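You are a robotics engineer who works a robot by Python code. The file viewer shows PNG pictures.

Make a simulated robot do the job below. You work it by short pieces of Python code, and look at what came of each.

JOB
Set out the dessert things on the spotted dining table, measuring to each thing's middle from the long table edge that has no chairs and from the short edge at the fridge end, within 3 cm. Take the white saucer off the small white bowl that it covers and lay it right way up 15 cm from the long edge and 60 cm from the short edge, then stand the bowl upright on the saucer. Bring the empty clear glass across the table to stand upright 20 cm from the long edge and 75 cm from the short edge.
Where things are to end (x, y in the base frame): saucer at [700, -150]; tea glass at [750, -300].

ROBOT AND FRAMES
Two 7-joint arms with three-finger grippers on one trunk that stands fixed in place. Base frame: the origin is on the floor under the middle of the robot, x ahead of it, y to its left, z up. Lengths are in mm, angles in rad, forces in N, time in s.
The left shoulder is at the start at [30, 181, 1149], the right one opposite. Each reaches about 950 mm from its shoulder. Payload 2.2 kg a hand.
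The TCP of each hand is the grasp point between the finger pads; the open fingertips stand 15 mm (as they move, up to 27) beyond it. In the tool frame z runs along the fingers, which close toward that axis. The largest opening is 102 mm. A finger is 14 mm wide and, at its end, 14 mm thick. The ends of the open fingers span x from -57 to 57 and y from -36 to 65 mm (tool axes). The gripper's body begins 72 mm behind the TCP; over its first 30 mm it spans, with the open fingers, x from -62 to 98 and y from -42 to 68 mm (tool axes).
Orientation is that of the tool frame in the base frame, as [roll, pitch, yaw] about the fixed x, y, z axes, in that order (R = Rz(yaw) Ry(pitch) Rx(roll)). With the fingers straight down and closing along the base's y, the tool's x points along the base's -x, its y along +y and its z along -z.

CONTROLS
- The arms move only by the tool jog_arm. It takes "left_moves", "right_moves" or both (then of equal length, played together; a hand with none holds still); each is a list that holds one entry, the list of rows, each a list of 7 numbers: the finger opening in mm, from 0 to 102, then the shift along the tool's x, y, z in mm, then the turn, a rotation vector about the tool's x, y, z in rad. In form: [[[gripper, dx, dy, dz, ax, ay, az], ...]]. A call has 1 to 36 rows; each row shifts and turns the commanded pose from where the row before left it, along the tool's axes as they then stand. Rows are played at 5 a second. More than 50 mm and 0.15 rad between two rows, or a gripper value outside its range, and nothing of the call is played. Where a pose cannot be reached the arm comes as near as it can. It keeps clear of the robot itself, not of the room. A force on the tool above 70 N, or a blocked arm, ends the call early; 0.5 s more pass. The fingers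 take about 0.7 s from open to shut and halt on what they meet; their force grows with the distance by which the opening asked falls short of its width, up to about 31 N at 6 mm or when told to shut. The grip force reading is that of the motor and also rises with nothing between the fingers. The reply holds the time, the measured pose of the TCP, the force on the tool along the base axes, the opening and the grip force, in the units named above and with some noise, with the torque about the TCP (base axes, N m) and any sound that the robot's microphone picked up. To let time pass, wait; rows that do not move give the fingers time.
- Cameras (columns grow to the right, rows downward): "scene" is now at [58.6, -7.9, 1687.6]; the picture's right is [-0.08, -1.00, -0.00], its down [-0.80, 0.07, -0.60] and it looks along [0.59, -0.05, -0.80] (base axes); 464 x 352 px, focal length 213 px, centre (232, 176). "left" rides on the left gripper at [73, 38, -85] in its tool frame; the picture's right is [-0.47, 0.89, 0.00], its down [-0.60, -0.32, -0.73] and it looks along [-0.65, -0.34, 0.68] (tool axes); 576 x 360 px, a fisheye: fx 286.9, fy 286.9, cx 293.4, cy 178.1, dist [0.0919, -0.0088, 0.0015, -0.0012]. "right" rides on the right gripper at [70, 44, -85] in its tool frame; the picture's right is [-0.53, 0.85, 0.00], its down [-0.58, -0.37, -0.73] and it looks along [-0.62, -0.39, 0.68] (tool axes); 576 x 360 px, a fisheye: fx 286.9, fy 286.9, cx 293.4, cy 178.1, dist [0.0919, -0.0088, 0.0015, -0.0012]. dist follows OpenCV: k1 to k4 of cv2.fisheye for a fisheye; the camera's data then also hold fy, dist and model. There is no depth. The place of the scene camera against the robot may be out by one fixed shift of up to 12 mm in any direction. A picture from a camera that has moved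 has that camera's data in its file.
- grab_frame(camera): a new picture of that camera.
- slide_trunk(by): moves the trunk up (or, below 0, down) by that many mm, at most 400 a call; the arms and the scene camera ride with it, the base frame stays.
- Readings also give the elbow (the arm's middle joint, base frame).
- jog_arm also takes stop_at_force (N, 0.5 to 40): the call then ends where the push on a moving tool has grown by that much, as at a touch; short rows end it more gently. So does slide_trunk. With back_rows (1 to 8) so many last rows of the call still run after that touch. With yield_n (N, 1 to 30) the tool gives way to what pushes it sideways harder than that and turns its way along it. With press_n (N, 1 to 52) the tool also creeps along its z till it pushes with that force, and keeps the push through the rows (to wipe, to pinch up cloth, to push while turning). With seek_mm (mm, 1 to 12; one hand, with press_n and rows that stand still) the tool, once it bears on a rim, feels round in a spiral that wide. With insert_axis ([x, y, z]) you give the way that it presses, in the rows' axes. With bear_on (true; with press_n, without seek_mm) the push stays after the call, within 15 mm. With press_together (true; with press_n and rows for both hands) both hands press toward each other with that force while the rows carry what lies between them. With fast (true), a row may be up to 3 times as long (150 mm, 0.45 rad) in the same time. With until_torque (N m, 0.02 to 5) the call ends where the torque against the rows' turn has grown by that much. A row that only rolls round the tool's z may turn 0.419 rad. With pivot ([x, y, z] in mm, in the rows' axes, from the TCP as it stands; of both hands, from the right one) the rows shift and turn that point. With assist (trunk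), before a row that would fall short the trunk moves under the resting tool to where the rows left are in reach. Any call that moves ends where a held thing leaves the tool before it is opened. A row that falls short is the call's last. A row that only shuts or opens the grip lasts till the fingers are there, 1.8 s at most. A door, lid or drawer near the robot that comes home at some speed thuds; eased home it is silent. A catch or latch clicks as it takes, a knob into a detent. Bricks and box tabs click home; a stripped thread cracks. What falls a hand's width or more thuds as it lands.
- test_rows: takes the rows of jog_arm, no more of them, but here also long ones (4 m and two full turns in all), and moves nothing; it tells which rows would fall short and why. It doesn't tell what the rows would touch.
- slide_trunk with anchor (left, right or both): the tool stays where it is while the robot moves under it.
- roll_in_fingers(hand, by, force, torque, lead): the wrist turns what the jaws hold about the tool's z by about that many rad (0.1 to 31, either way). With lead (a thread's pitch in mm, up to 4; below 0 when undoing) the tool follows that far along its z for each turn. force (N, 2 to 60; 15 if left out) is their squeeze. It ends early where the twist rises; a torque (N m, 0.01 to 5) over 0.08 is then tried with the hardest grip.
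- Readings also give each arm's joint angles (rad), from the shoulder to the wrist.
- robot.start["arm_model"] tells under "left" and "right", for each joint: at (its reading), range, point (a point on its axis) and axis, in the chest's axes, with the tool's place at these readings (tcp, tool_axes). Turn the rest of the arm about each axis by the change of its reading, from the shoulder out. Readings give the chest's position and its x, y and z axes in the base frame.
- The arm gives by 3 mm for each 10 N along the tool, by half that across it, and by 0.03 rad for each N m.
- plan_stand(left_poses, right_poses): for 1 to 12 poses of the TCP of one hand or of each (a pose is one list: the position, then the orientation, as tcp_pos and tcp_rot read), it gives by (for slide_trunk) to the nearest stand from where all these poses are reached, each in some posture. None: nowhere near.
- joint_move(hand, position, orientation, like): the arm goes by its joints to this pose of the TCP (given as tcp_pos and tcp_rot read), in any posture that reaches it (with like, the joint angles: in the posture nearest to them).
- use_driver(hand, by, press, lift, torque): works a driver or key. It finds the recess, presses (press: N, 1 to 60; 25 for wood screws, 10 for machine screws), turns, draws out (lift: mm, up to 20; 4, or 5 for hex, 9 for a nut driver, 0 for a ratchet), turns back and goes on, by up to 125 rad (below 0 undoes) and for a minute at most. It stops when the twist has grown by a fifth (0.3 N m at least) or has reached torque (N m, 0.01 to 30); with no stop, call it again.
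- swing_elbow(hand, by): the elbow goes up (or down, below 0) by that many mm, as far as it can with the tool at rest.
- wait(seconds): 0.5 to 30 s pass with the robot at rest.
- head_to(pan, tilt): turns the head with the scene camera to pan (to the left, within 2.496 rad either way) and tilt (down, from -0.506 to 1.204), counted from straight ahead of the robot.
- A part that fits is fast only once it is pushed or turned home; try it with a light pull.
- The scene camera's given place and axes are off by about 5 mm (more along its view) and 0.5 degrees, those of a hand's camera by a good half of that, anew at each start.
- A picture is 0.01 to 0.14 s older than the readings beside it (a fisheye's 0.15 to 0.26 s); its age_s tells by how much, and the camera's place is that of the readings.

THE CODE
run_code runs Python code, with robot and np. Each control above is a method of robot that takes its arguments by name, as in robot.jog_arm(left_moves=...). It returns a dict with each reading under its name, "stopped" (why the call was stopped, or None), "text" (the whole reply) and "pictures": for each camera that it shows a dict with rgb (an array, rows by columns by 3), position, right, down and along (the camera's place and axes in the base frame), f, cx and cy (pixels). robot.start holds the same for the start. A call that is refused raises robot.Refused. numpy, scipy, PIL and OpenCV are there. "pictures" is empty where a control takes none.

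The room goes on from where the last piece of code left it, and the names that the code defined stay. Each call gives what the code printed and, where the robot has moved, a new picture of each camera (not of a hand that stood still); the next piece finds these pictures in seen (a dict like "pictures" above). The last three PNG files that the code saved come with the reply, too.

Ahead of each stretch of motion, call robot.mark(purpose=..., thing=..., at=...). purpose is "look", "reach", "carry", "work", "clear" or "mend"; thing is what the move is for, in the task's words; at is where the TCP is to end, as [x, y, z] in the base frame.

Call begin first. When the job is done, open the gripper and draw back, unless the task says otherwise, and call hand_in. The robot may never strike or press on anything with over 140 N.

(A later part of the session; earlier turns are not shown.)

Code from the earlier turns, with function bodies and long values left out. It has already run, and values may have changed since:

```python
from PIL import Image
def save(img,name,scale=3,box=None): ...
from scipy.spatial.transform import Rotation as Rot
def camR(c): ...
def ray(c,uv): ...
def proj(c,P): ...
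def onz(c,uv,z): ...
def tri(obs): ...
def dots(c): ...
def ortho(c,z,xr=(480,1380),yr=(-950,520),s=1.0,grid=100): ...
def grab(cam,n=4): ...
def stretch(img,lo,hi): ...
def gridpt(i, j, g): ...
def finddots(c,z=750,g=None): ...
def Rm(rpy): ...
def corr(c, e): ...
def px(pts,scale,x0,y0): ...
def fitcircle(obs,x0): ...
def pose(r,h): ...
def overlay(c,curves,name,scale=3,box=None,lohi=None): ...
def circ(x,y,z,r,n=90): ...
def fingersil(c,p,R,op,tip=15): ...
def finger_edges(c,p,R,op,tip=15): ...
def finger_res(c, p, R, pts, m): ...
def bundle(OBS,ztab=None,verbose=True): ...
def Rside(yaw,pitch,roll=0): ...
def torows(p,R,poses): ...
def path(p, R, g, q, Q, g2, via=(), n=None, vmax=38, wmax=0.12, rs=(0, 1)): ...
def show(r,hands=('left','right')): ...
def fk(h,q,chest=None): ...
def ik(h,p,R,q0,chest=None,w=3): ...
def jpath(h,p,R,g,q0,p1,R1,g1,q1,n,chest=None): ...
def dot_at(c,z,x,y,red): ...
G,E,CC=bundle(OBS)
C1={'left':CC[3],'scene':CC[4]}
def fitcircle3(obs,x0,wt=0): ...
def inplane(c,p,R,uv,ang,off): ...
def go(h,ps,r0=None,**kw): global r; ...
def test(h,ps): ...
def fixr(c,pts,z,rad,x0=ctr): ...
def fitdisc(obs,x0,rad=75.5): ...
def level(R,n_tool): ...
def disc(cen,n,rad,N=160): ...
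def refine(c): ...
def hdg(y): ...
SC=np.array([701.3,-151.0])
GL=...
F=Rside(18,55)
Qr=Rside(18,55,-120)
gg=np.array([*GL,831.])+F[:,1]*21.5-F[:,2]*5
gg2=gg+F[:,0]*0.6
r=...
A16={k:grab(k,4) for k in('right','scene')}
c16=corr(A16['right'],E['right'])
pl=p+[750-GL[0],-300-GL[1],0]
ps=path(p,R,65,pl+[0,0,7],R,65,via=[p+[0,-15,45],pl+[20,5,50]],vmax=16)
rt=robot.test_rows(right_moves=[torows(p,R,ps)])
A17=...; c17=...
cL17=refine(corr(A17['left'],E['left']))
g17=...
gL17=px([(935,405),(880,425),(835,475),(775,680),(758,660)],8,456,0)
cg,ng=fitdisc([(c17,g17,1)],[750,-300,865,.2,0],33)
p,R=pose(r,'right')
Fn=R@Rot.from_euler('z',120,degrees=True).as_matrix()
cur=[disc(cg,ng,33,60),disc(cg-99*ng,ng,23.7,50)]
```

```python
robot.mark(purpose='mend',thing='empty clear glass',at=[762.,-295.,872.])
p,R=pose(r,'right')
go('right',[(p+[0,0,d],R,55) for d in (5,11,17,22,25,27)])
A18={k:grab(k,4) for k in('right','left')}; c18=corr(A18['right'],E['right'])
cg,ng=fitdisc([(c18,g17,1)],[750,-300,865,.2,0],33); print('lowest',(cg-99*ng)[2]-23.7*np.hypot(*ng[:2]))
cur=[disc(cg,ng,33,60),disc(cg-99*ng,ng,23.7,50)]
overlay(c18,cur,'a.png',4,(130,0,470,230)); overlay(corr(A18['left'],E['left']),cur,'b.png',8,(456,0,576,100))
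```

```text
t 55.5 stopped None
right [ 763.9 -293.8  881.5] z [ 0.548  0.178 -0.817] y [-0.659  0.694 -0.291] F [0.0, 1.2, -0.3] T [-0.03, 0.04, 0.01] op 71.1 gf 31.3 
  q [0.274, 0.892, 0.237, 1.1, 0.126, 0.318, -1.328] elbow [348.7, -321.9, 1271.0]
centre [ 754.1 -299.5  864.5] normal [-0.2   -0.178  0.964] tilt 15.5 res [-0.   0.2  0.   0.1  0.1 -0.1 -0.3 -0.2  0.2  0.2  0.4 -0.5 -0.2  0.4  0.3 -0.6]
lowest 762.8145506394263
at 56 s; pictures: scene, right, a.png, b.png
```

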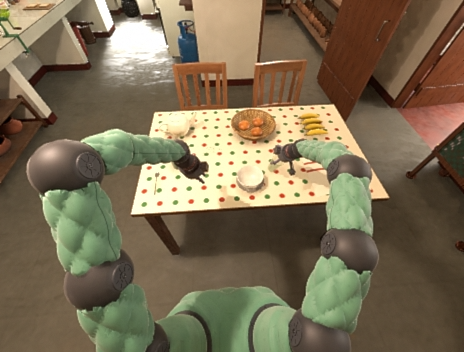

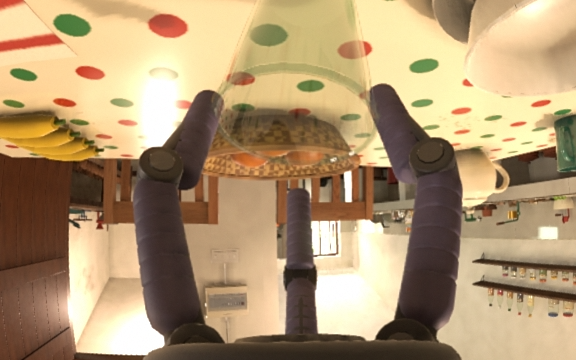

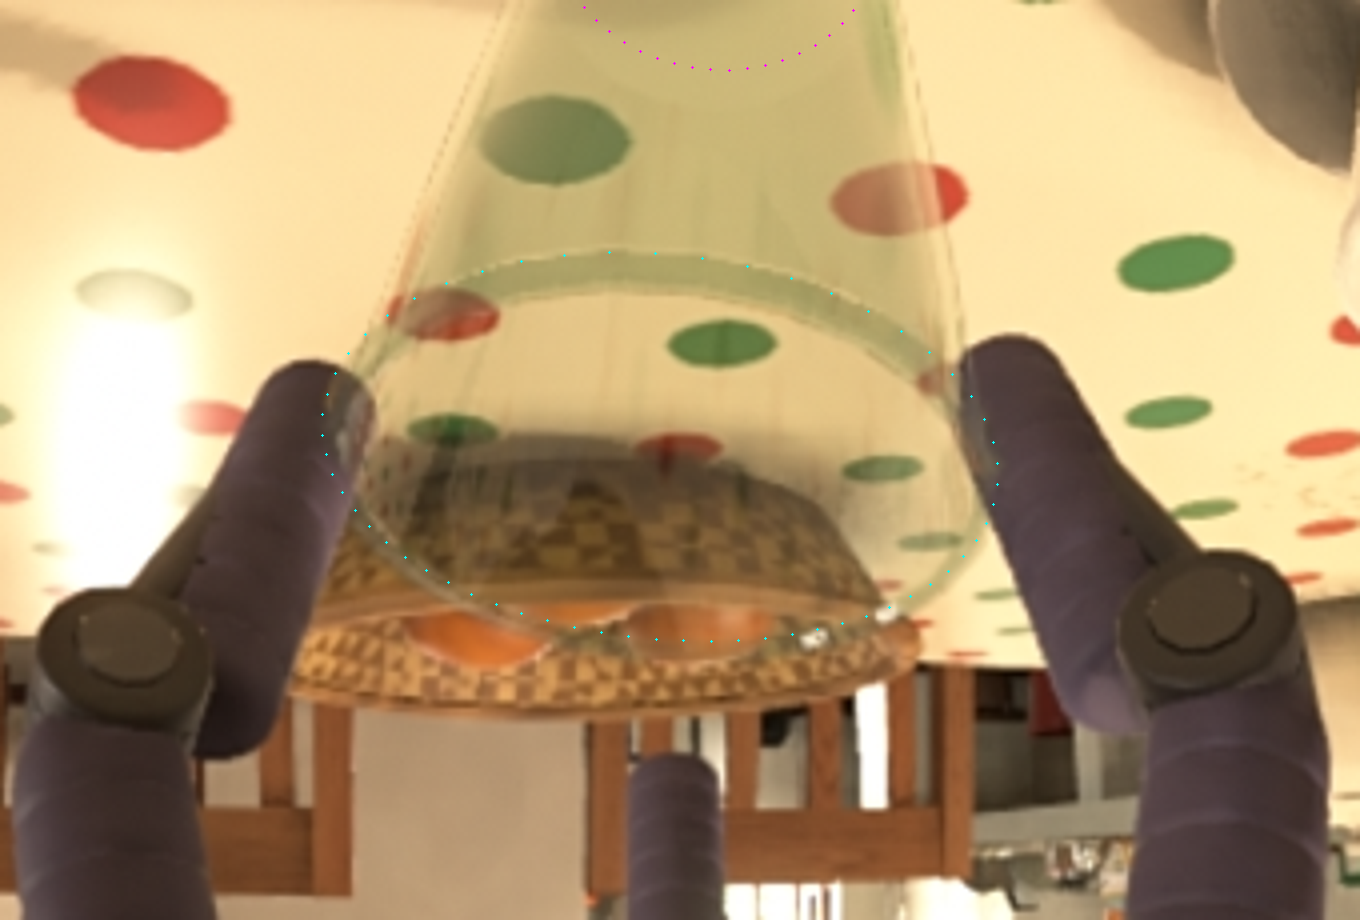

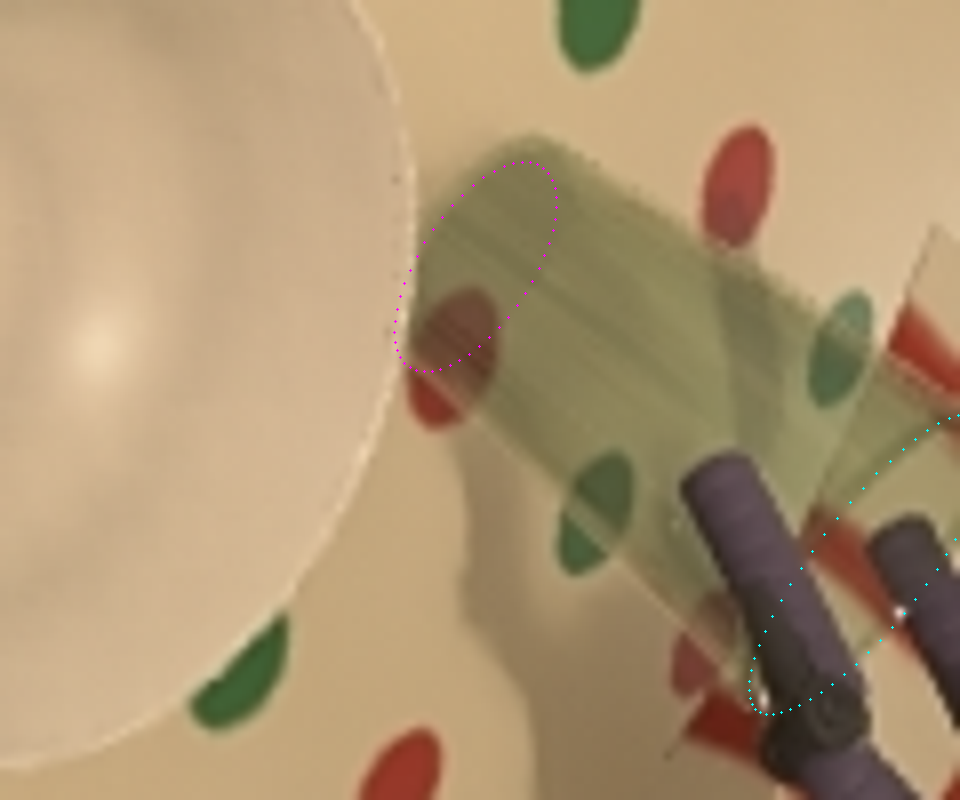

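```python
p,R=pose(r,'right'); n_=np.array([-.212,-.178,.961]); n_/=np.linalg.norm(n_)
cG=R.T@(cg-p); nG=R.T@n_; Qu=level(R,nG)
ps=[(q-Q_@cG,Q_,55) for q,Q_,g in path(cg,R,55,np.array([750,-300,864.]),Qu,55,n=8)]
rt=robot.test_rows(right_moves=[torows(p,R,ps+[(ps[-1][0]-Qu[:,2]*50,Qu,100)])]); print(rt['text'])
if 'every row' in rt['text']:
    robot.mark(purpose='mend',thing='empty clear glass',at=[float(v) for v in ps[-1][0]])
    go('right',ps)
    A19={k:grab(k,4) for k in('right','left')}; c19=corr(A19['right'],E['right'])
    cg,ng=fitdisc([(c19,g17,1)],[750,-300,865,0,0],33); print('lowest',(cg-99*ng)[2]-23.7*np.hypot(*ng[:2]))
    cur=[disc(cg,ng,33,60),disc(cg-99*ng,ng,23.7,50)]
    overlay(c19,cur,'a.png',4,(130,0,470,230)); overlay(refine(corr(A19['left'],E['left'])),cur,'b.png',8,(456,0,576,100))
```

```text
every row is in reach
t 57.6 stopped None
right [ 765.2 -292.4  878. ] z [ 0.362  0.018 -0.932] y [-0.712  0.65  -0.265] F [-0.4, -1.0, -0.5] T [-0.01, -0.03, -0.01] op 71.1 gf 31.2 
  q [0.192, 1.0, 0.171, 0.951, -0.407, 0.616, -0.841] elbow [367.4, -292.8, 1256.9]
centre [ 750.7 -299.3  865. ] normal [ 0.01  -0.001  1.   ] tilt 0.6 res [-0.   0.2  0.   0.1  0.1 -0.1 -0.3 -0.2  0.2  0.2  0.4 -0.5 -0.2  0.4  0.3 -0.6]
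lowest 765.7947323574681
8 [ 1.5358 -0.553   0.7089  0.      0.0003  0.0006]
at 58 s; pictures: scene, right, a.png, b.png
```

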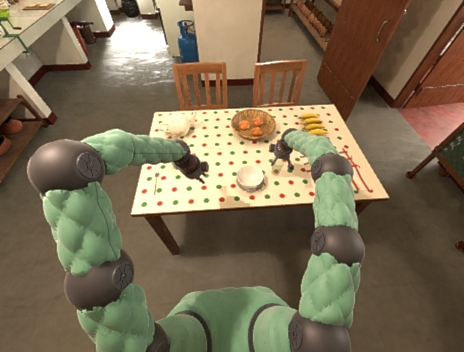

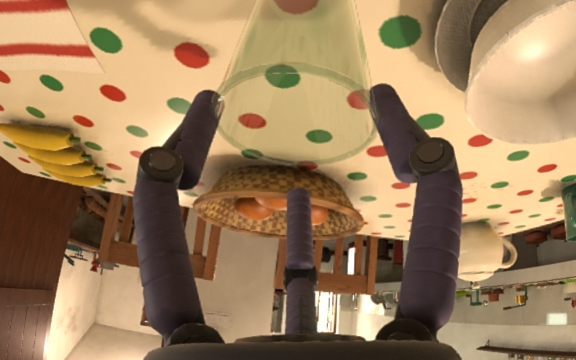

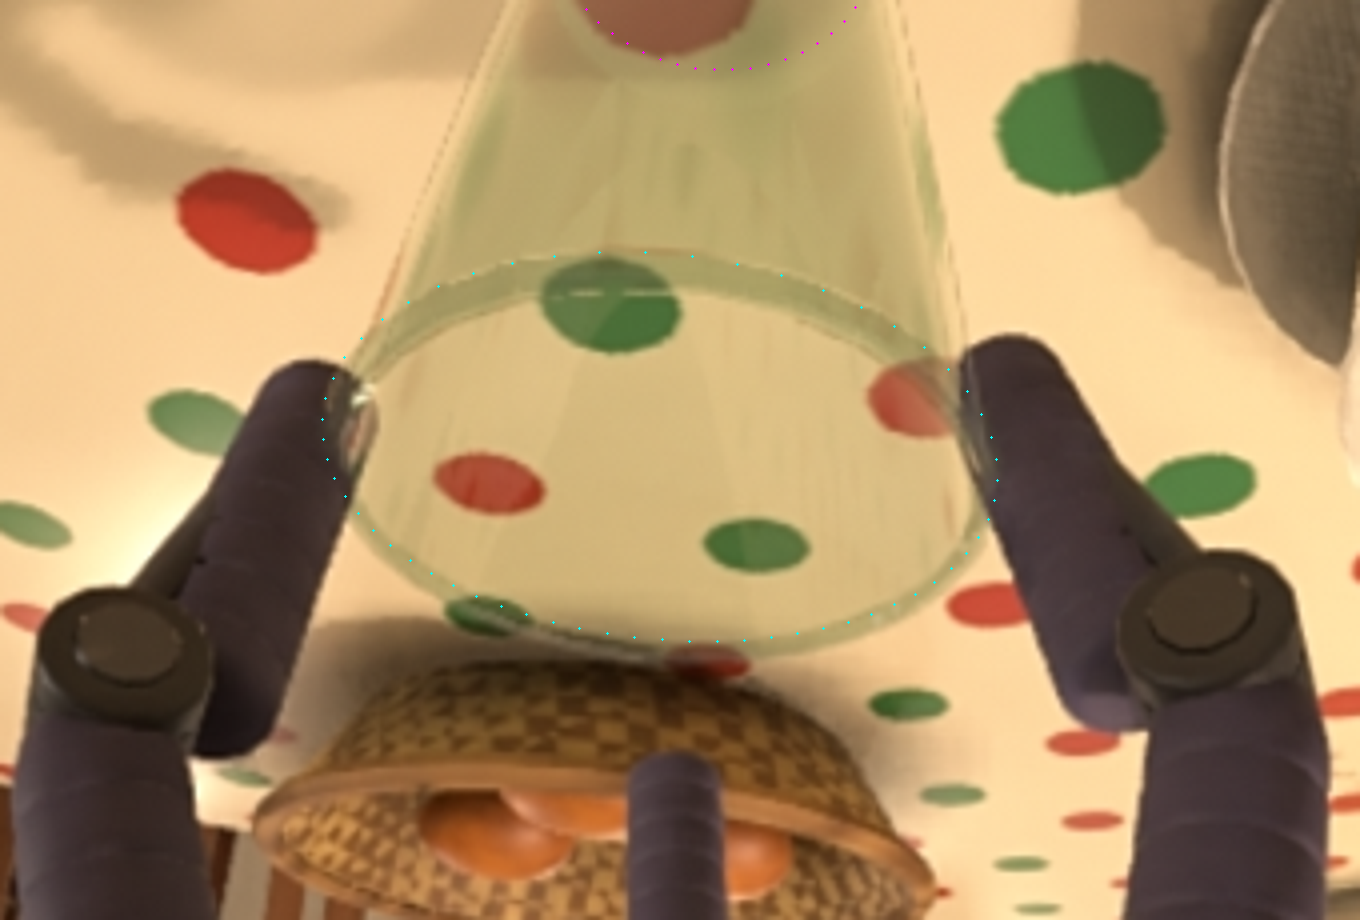

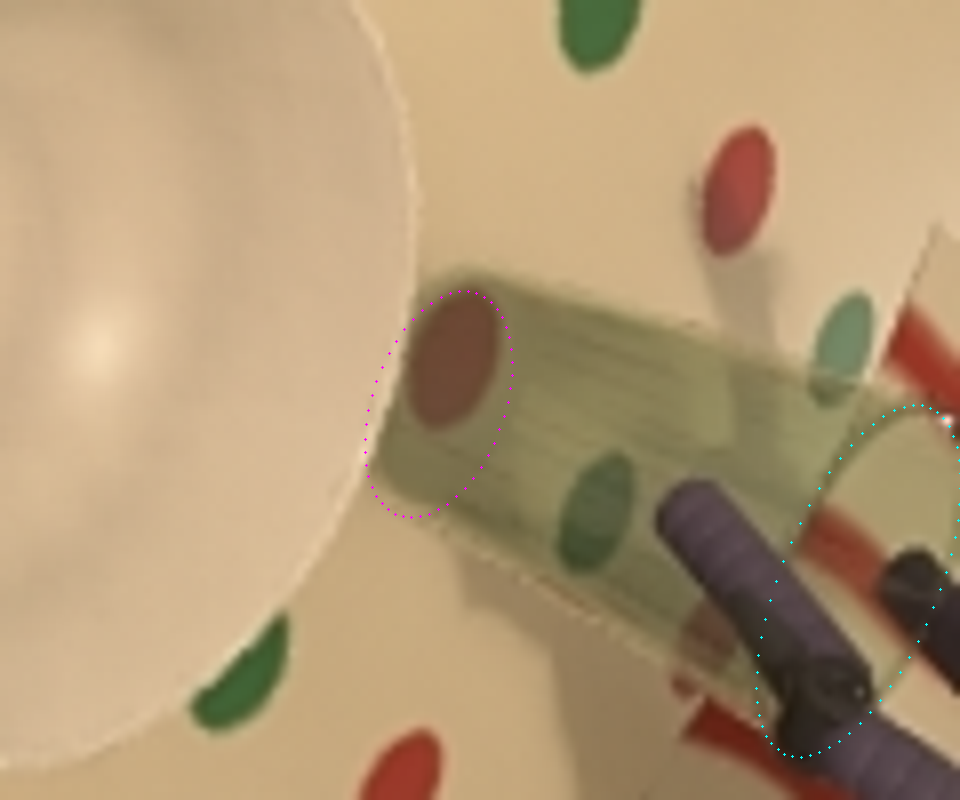

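```python
p,R=pose(r,'right'); cG=R.T@(cg-p); n_=np.array([-.026,-.005,1]); n_/=np.linalg.norm(n_); Qu=level(R,R.T@n_)
rv=Rot.from_matrix(R.T@Qu).as_rotvec(); ps=[]
for d in (2,4,5.5,7,8.5,10,11.5,13):
    Q_=R@Rot.from_rotvec(rv*min(1,d/4)).as_matrix(); ps.append((cg+[0,0,-d]-Q_@cG,Q_,55))
robot.mark(purpose='carry',thing='empty clear glass',at=[float(v) for v in ps[3][0]])
go('right',ps,stop_at_force=2.5)
A20={k:grab(k,4) for k in('right','left')}; c20=corr(A20['right'],E['right'])
cur=[circ(750,-300,858.5,33,60),circ(750,-300,759.5,23.7,50)]
overlay(c20,cur,'a.png',4,(130,0,470,230)); overlay(refine(corr(A20['left'],E['left'])),cur,'b.png',8,(456,0,576,100))
```

```text
t 59.6 stopped stopped in row 7 (right hand): the force on the tool changed by as much as was asked; the commanded pose now lies on the row's line, as far along as the tool got
right [ 764.4 -291.5  871.5] z [ 0.335  0.014 -0.942] y [-0.721  0.647 -0.247] F [-0.9, -0.1, -0.4] T [0.07, 0.01, 0.01] op 71.1 gf 30.7 
  q [0.19, 1.037, 0.155, 0.915, -0.403, 0.66, -0.846] elbow [370.8, -290.8, 1248.7]
9 [ 0.272  -0.8199  0.3949  0.     -0.0006  0.0002]
at 60 s; pictures: scene, right, a.png, b.png
```

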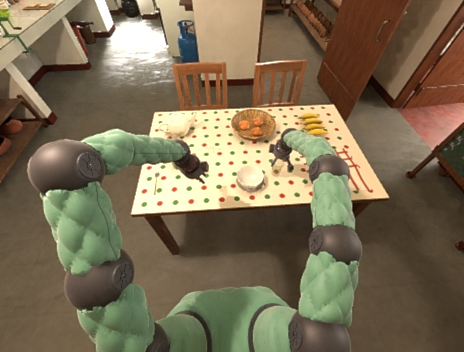

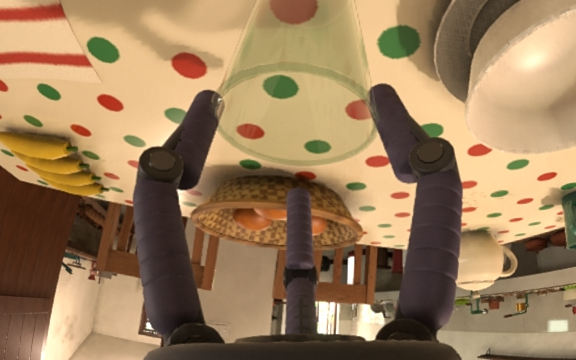

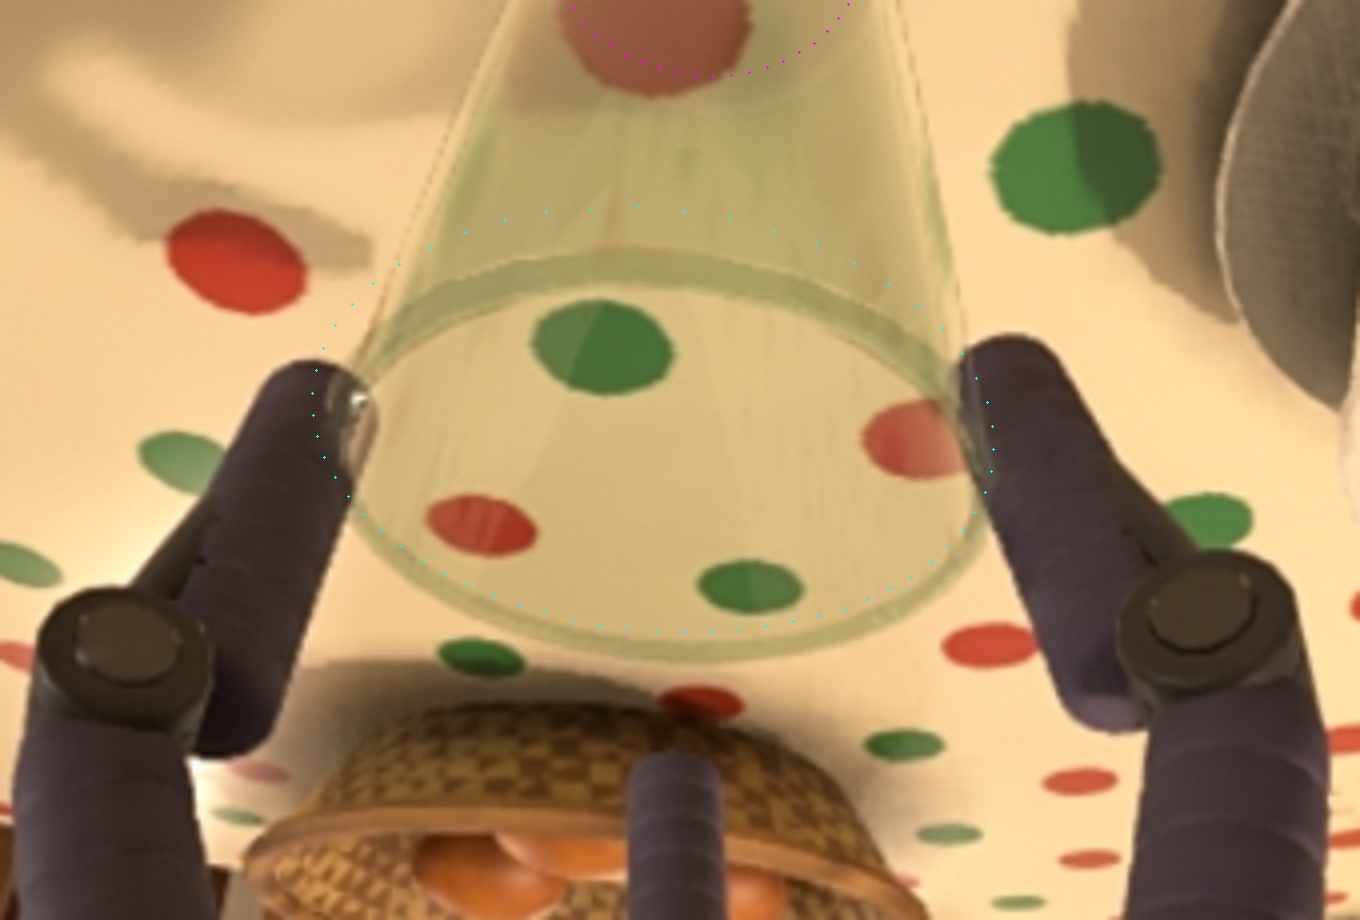

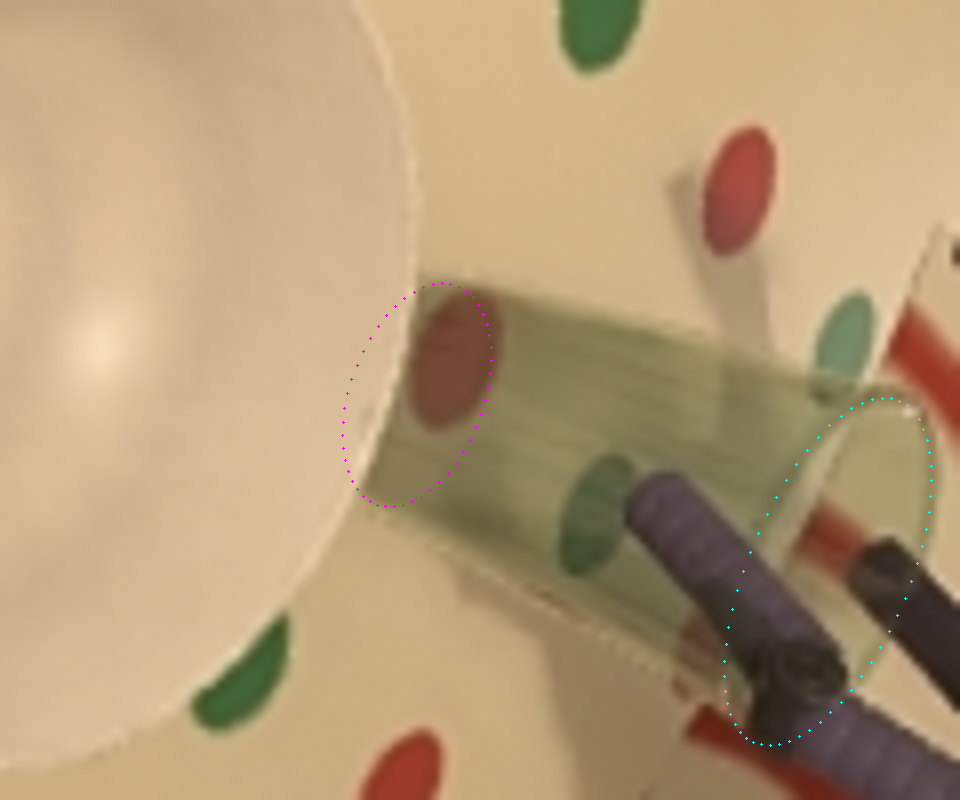

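```python
p,R=pose(r,'right'); z=R[:,2]; endR=np.array([610,-310,1020.])
ps=[(p,R,80),(p,R,95),(p,R,100),(p-z*4,R,100),(p-z*15,R,100)]+path(p-z*15,R,100,endR,R,100,via=[p-z*120],vmax=38)[1:]
rt=robot.test_rows(right_moves=[torows(p,R,ps)]); print(rt['text'])
if 'every row' in rt['text']:
    robot.mark(purpose='clear',thing='empty clear glass',at=[float(v) for v in endR])
    go('right',ps); print([l for l in r['text'].split('\n') if 'sound' in l.lower()])
    A21={k:grab(k,5) for k in('right','left','scene')}
    C21={k:refine(corr(A21[k],E[k])) for k in A21}
    cur=[circ(702,-151,815,68.8),circ(*SC,774,76),circ(750,-300,759.5,23.7,40),circ(750,-300,858.5,33,40)]
    overlay(C21['left'],cur,'a.png',6,(376,0,576,130)); overlay(C21['scene'],cur,'b.png',10,(200,130,320,215))
    Image.fromarray(np.vstack([ortho(C1['scene'],G[6],s=1.3),ortho(C21['scene'],G[6],s=1.3)])).save('c.png')
```

```text
every row is in reach
t 63.0 stopped None
right [ 610.8 -311.9 1020.2] z [ 0.335  0.014 -0.942] y [-0.721  0.647 -0.246] F [-0.1, 0.4, 0.1] T [-0.01, 0.01, -0.03] op 97.5 gf 0.0 
  q [0.187, 0.344, 0.309, 1.546, -0.456, 0.581, -0.778] elbow [230.3, -320.8, 1418.4]
[]
47 [-0.0447 -1.8211 -0.7219 -0.0032  0.0008 -0.0021]
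10 [-0.1027 -0.2319  0.391  -0.0009 -0.0001  0.0005]
54 [-0.1423  0.0198 -0.1579  0.0001 -0.     -0.0001]
at 63 s; pictures: scene, right, a.png, b.png, c.png
```

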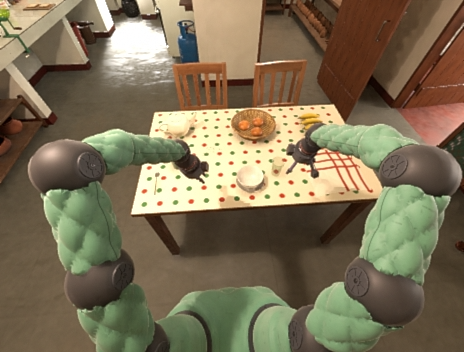

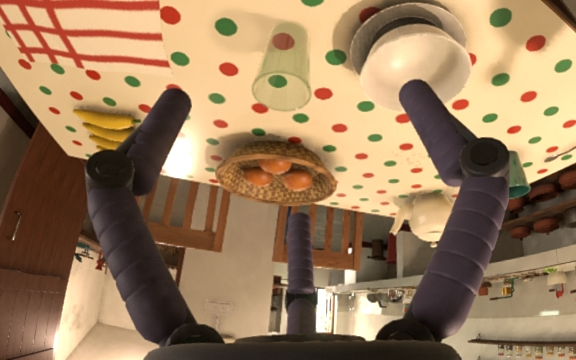

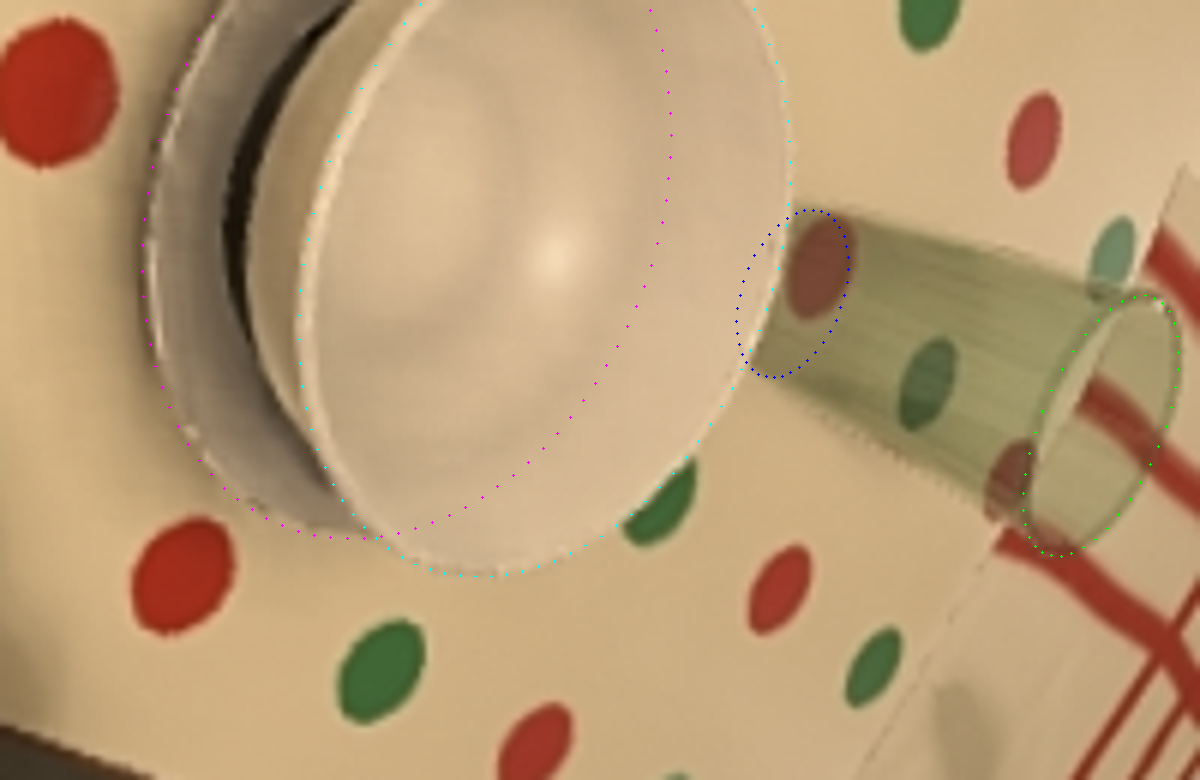

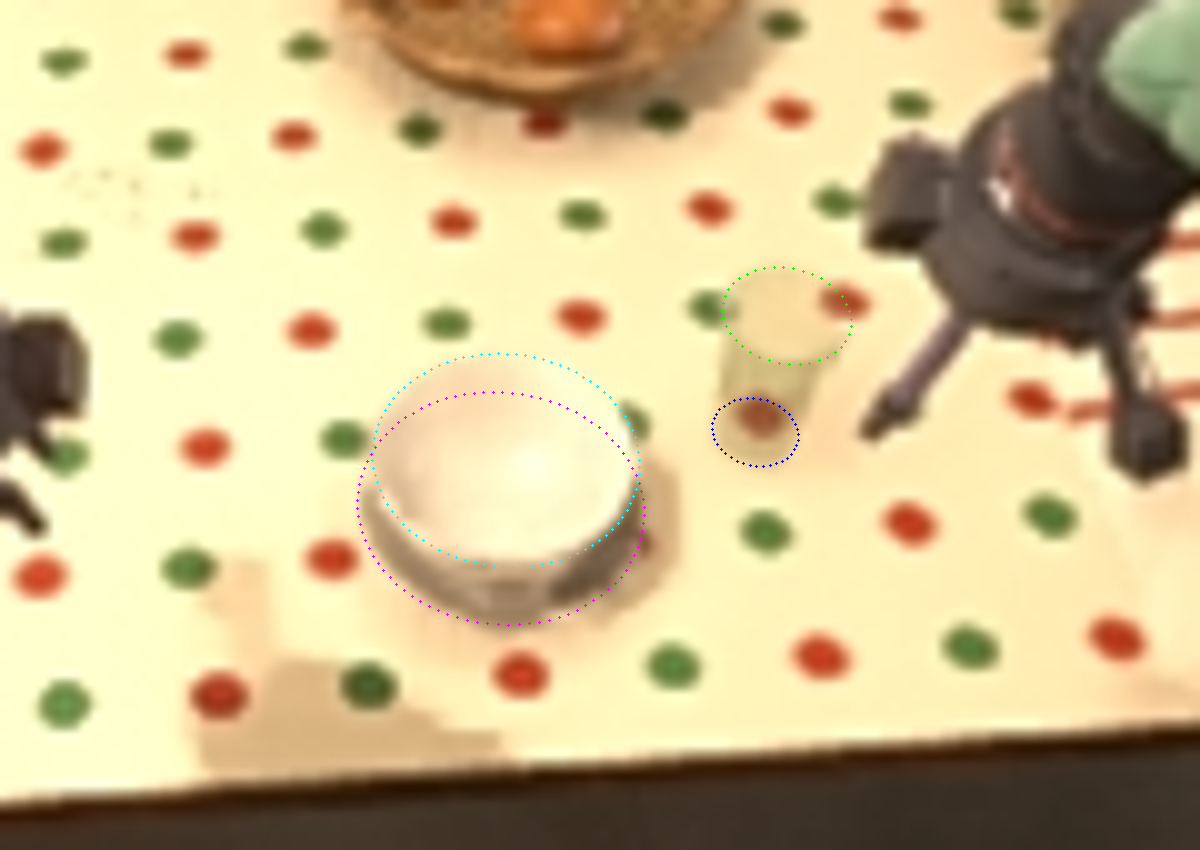

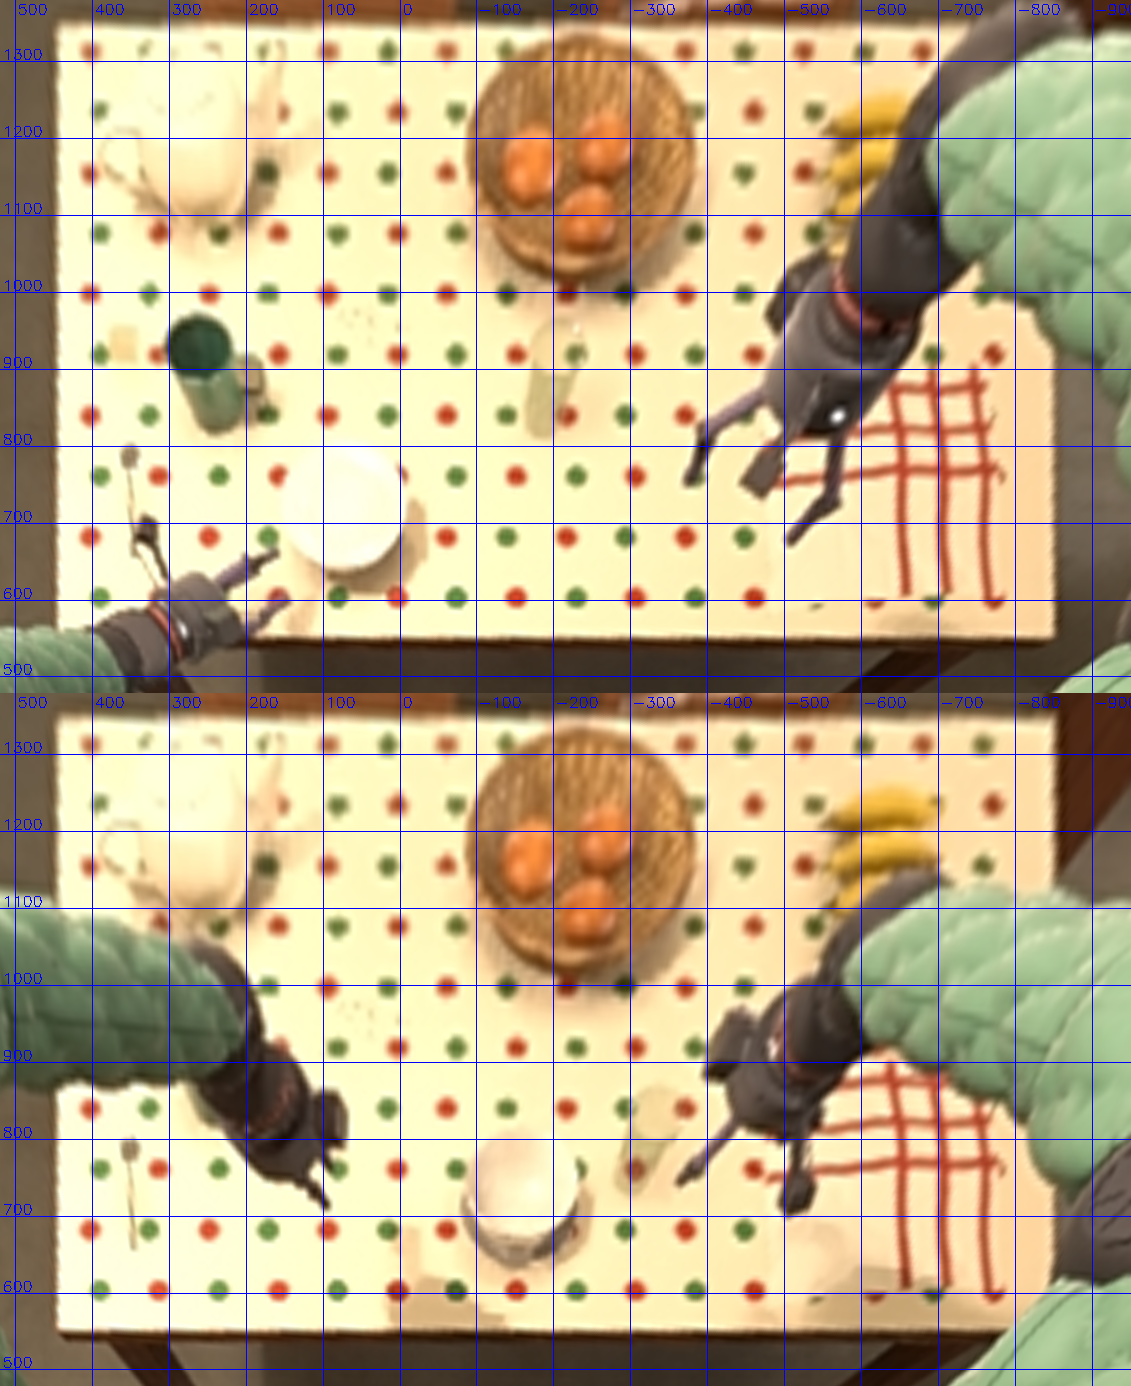

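Request:
hand_in()

```text
Handed in.
```

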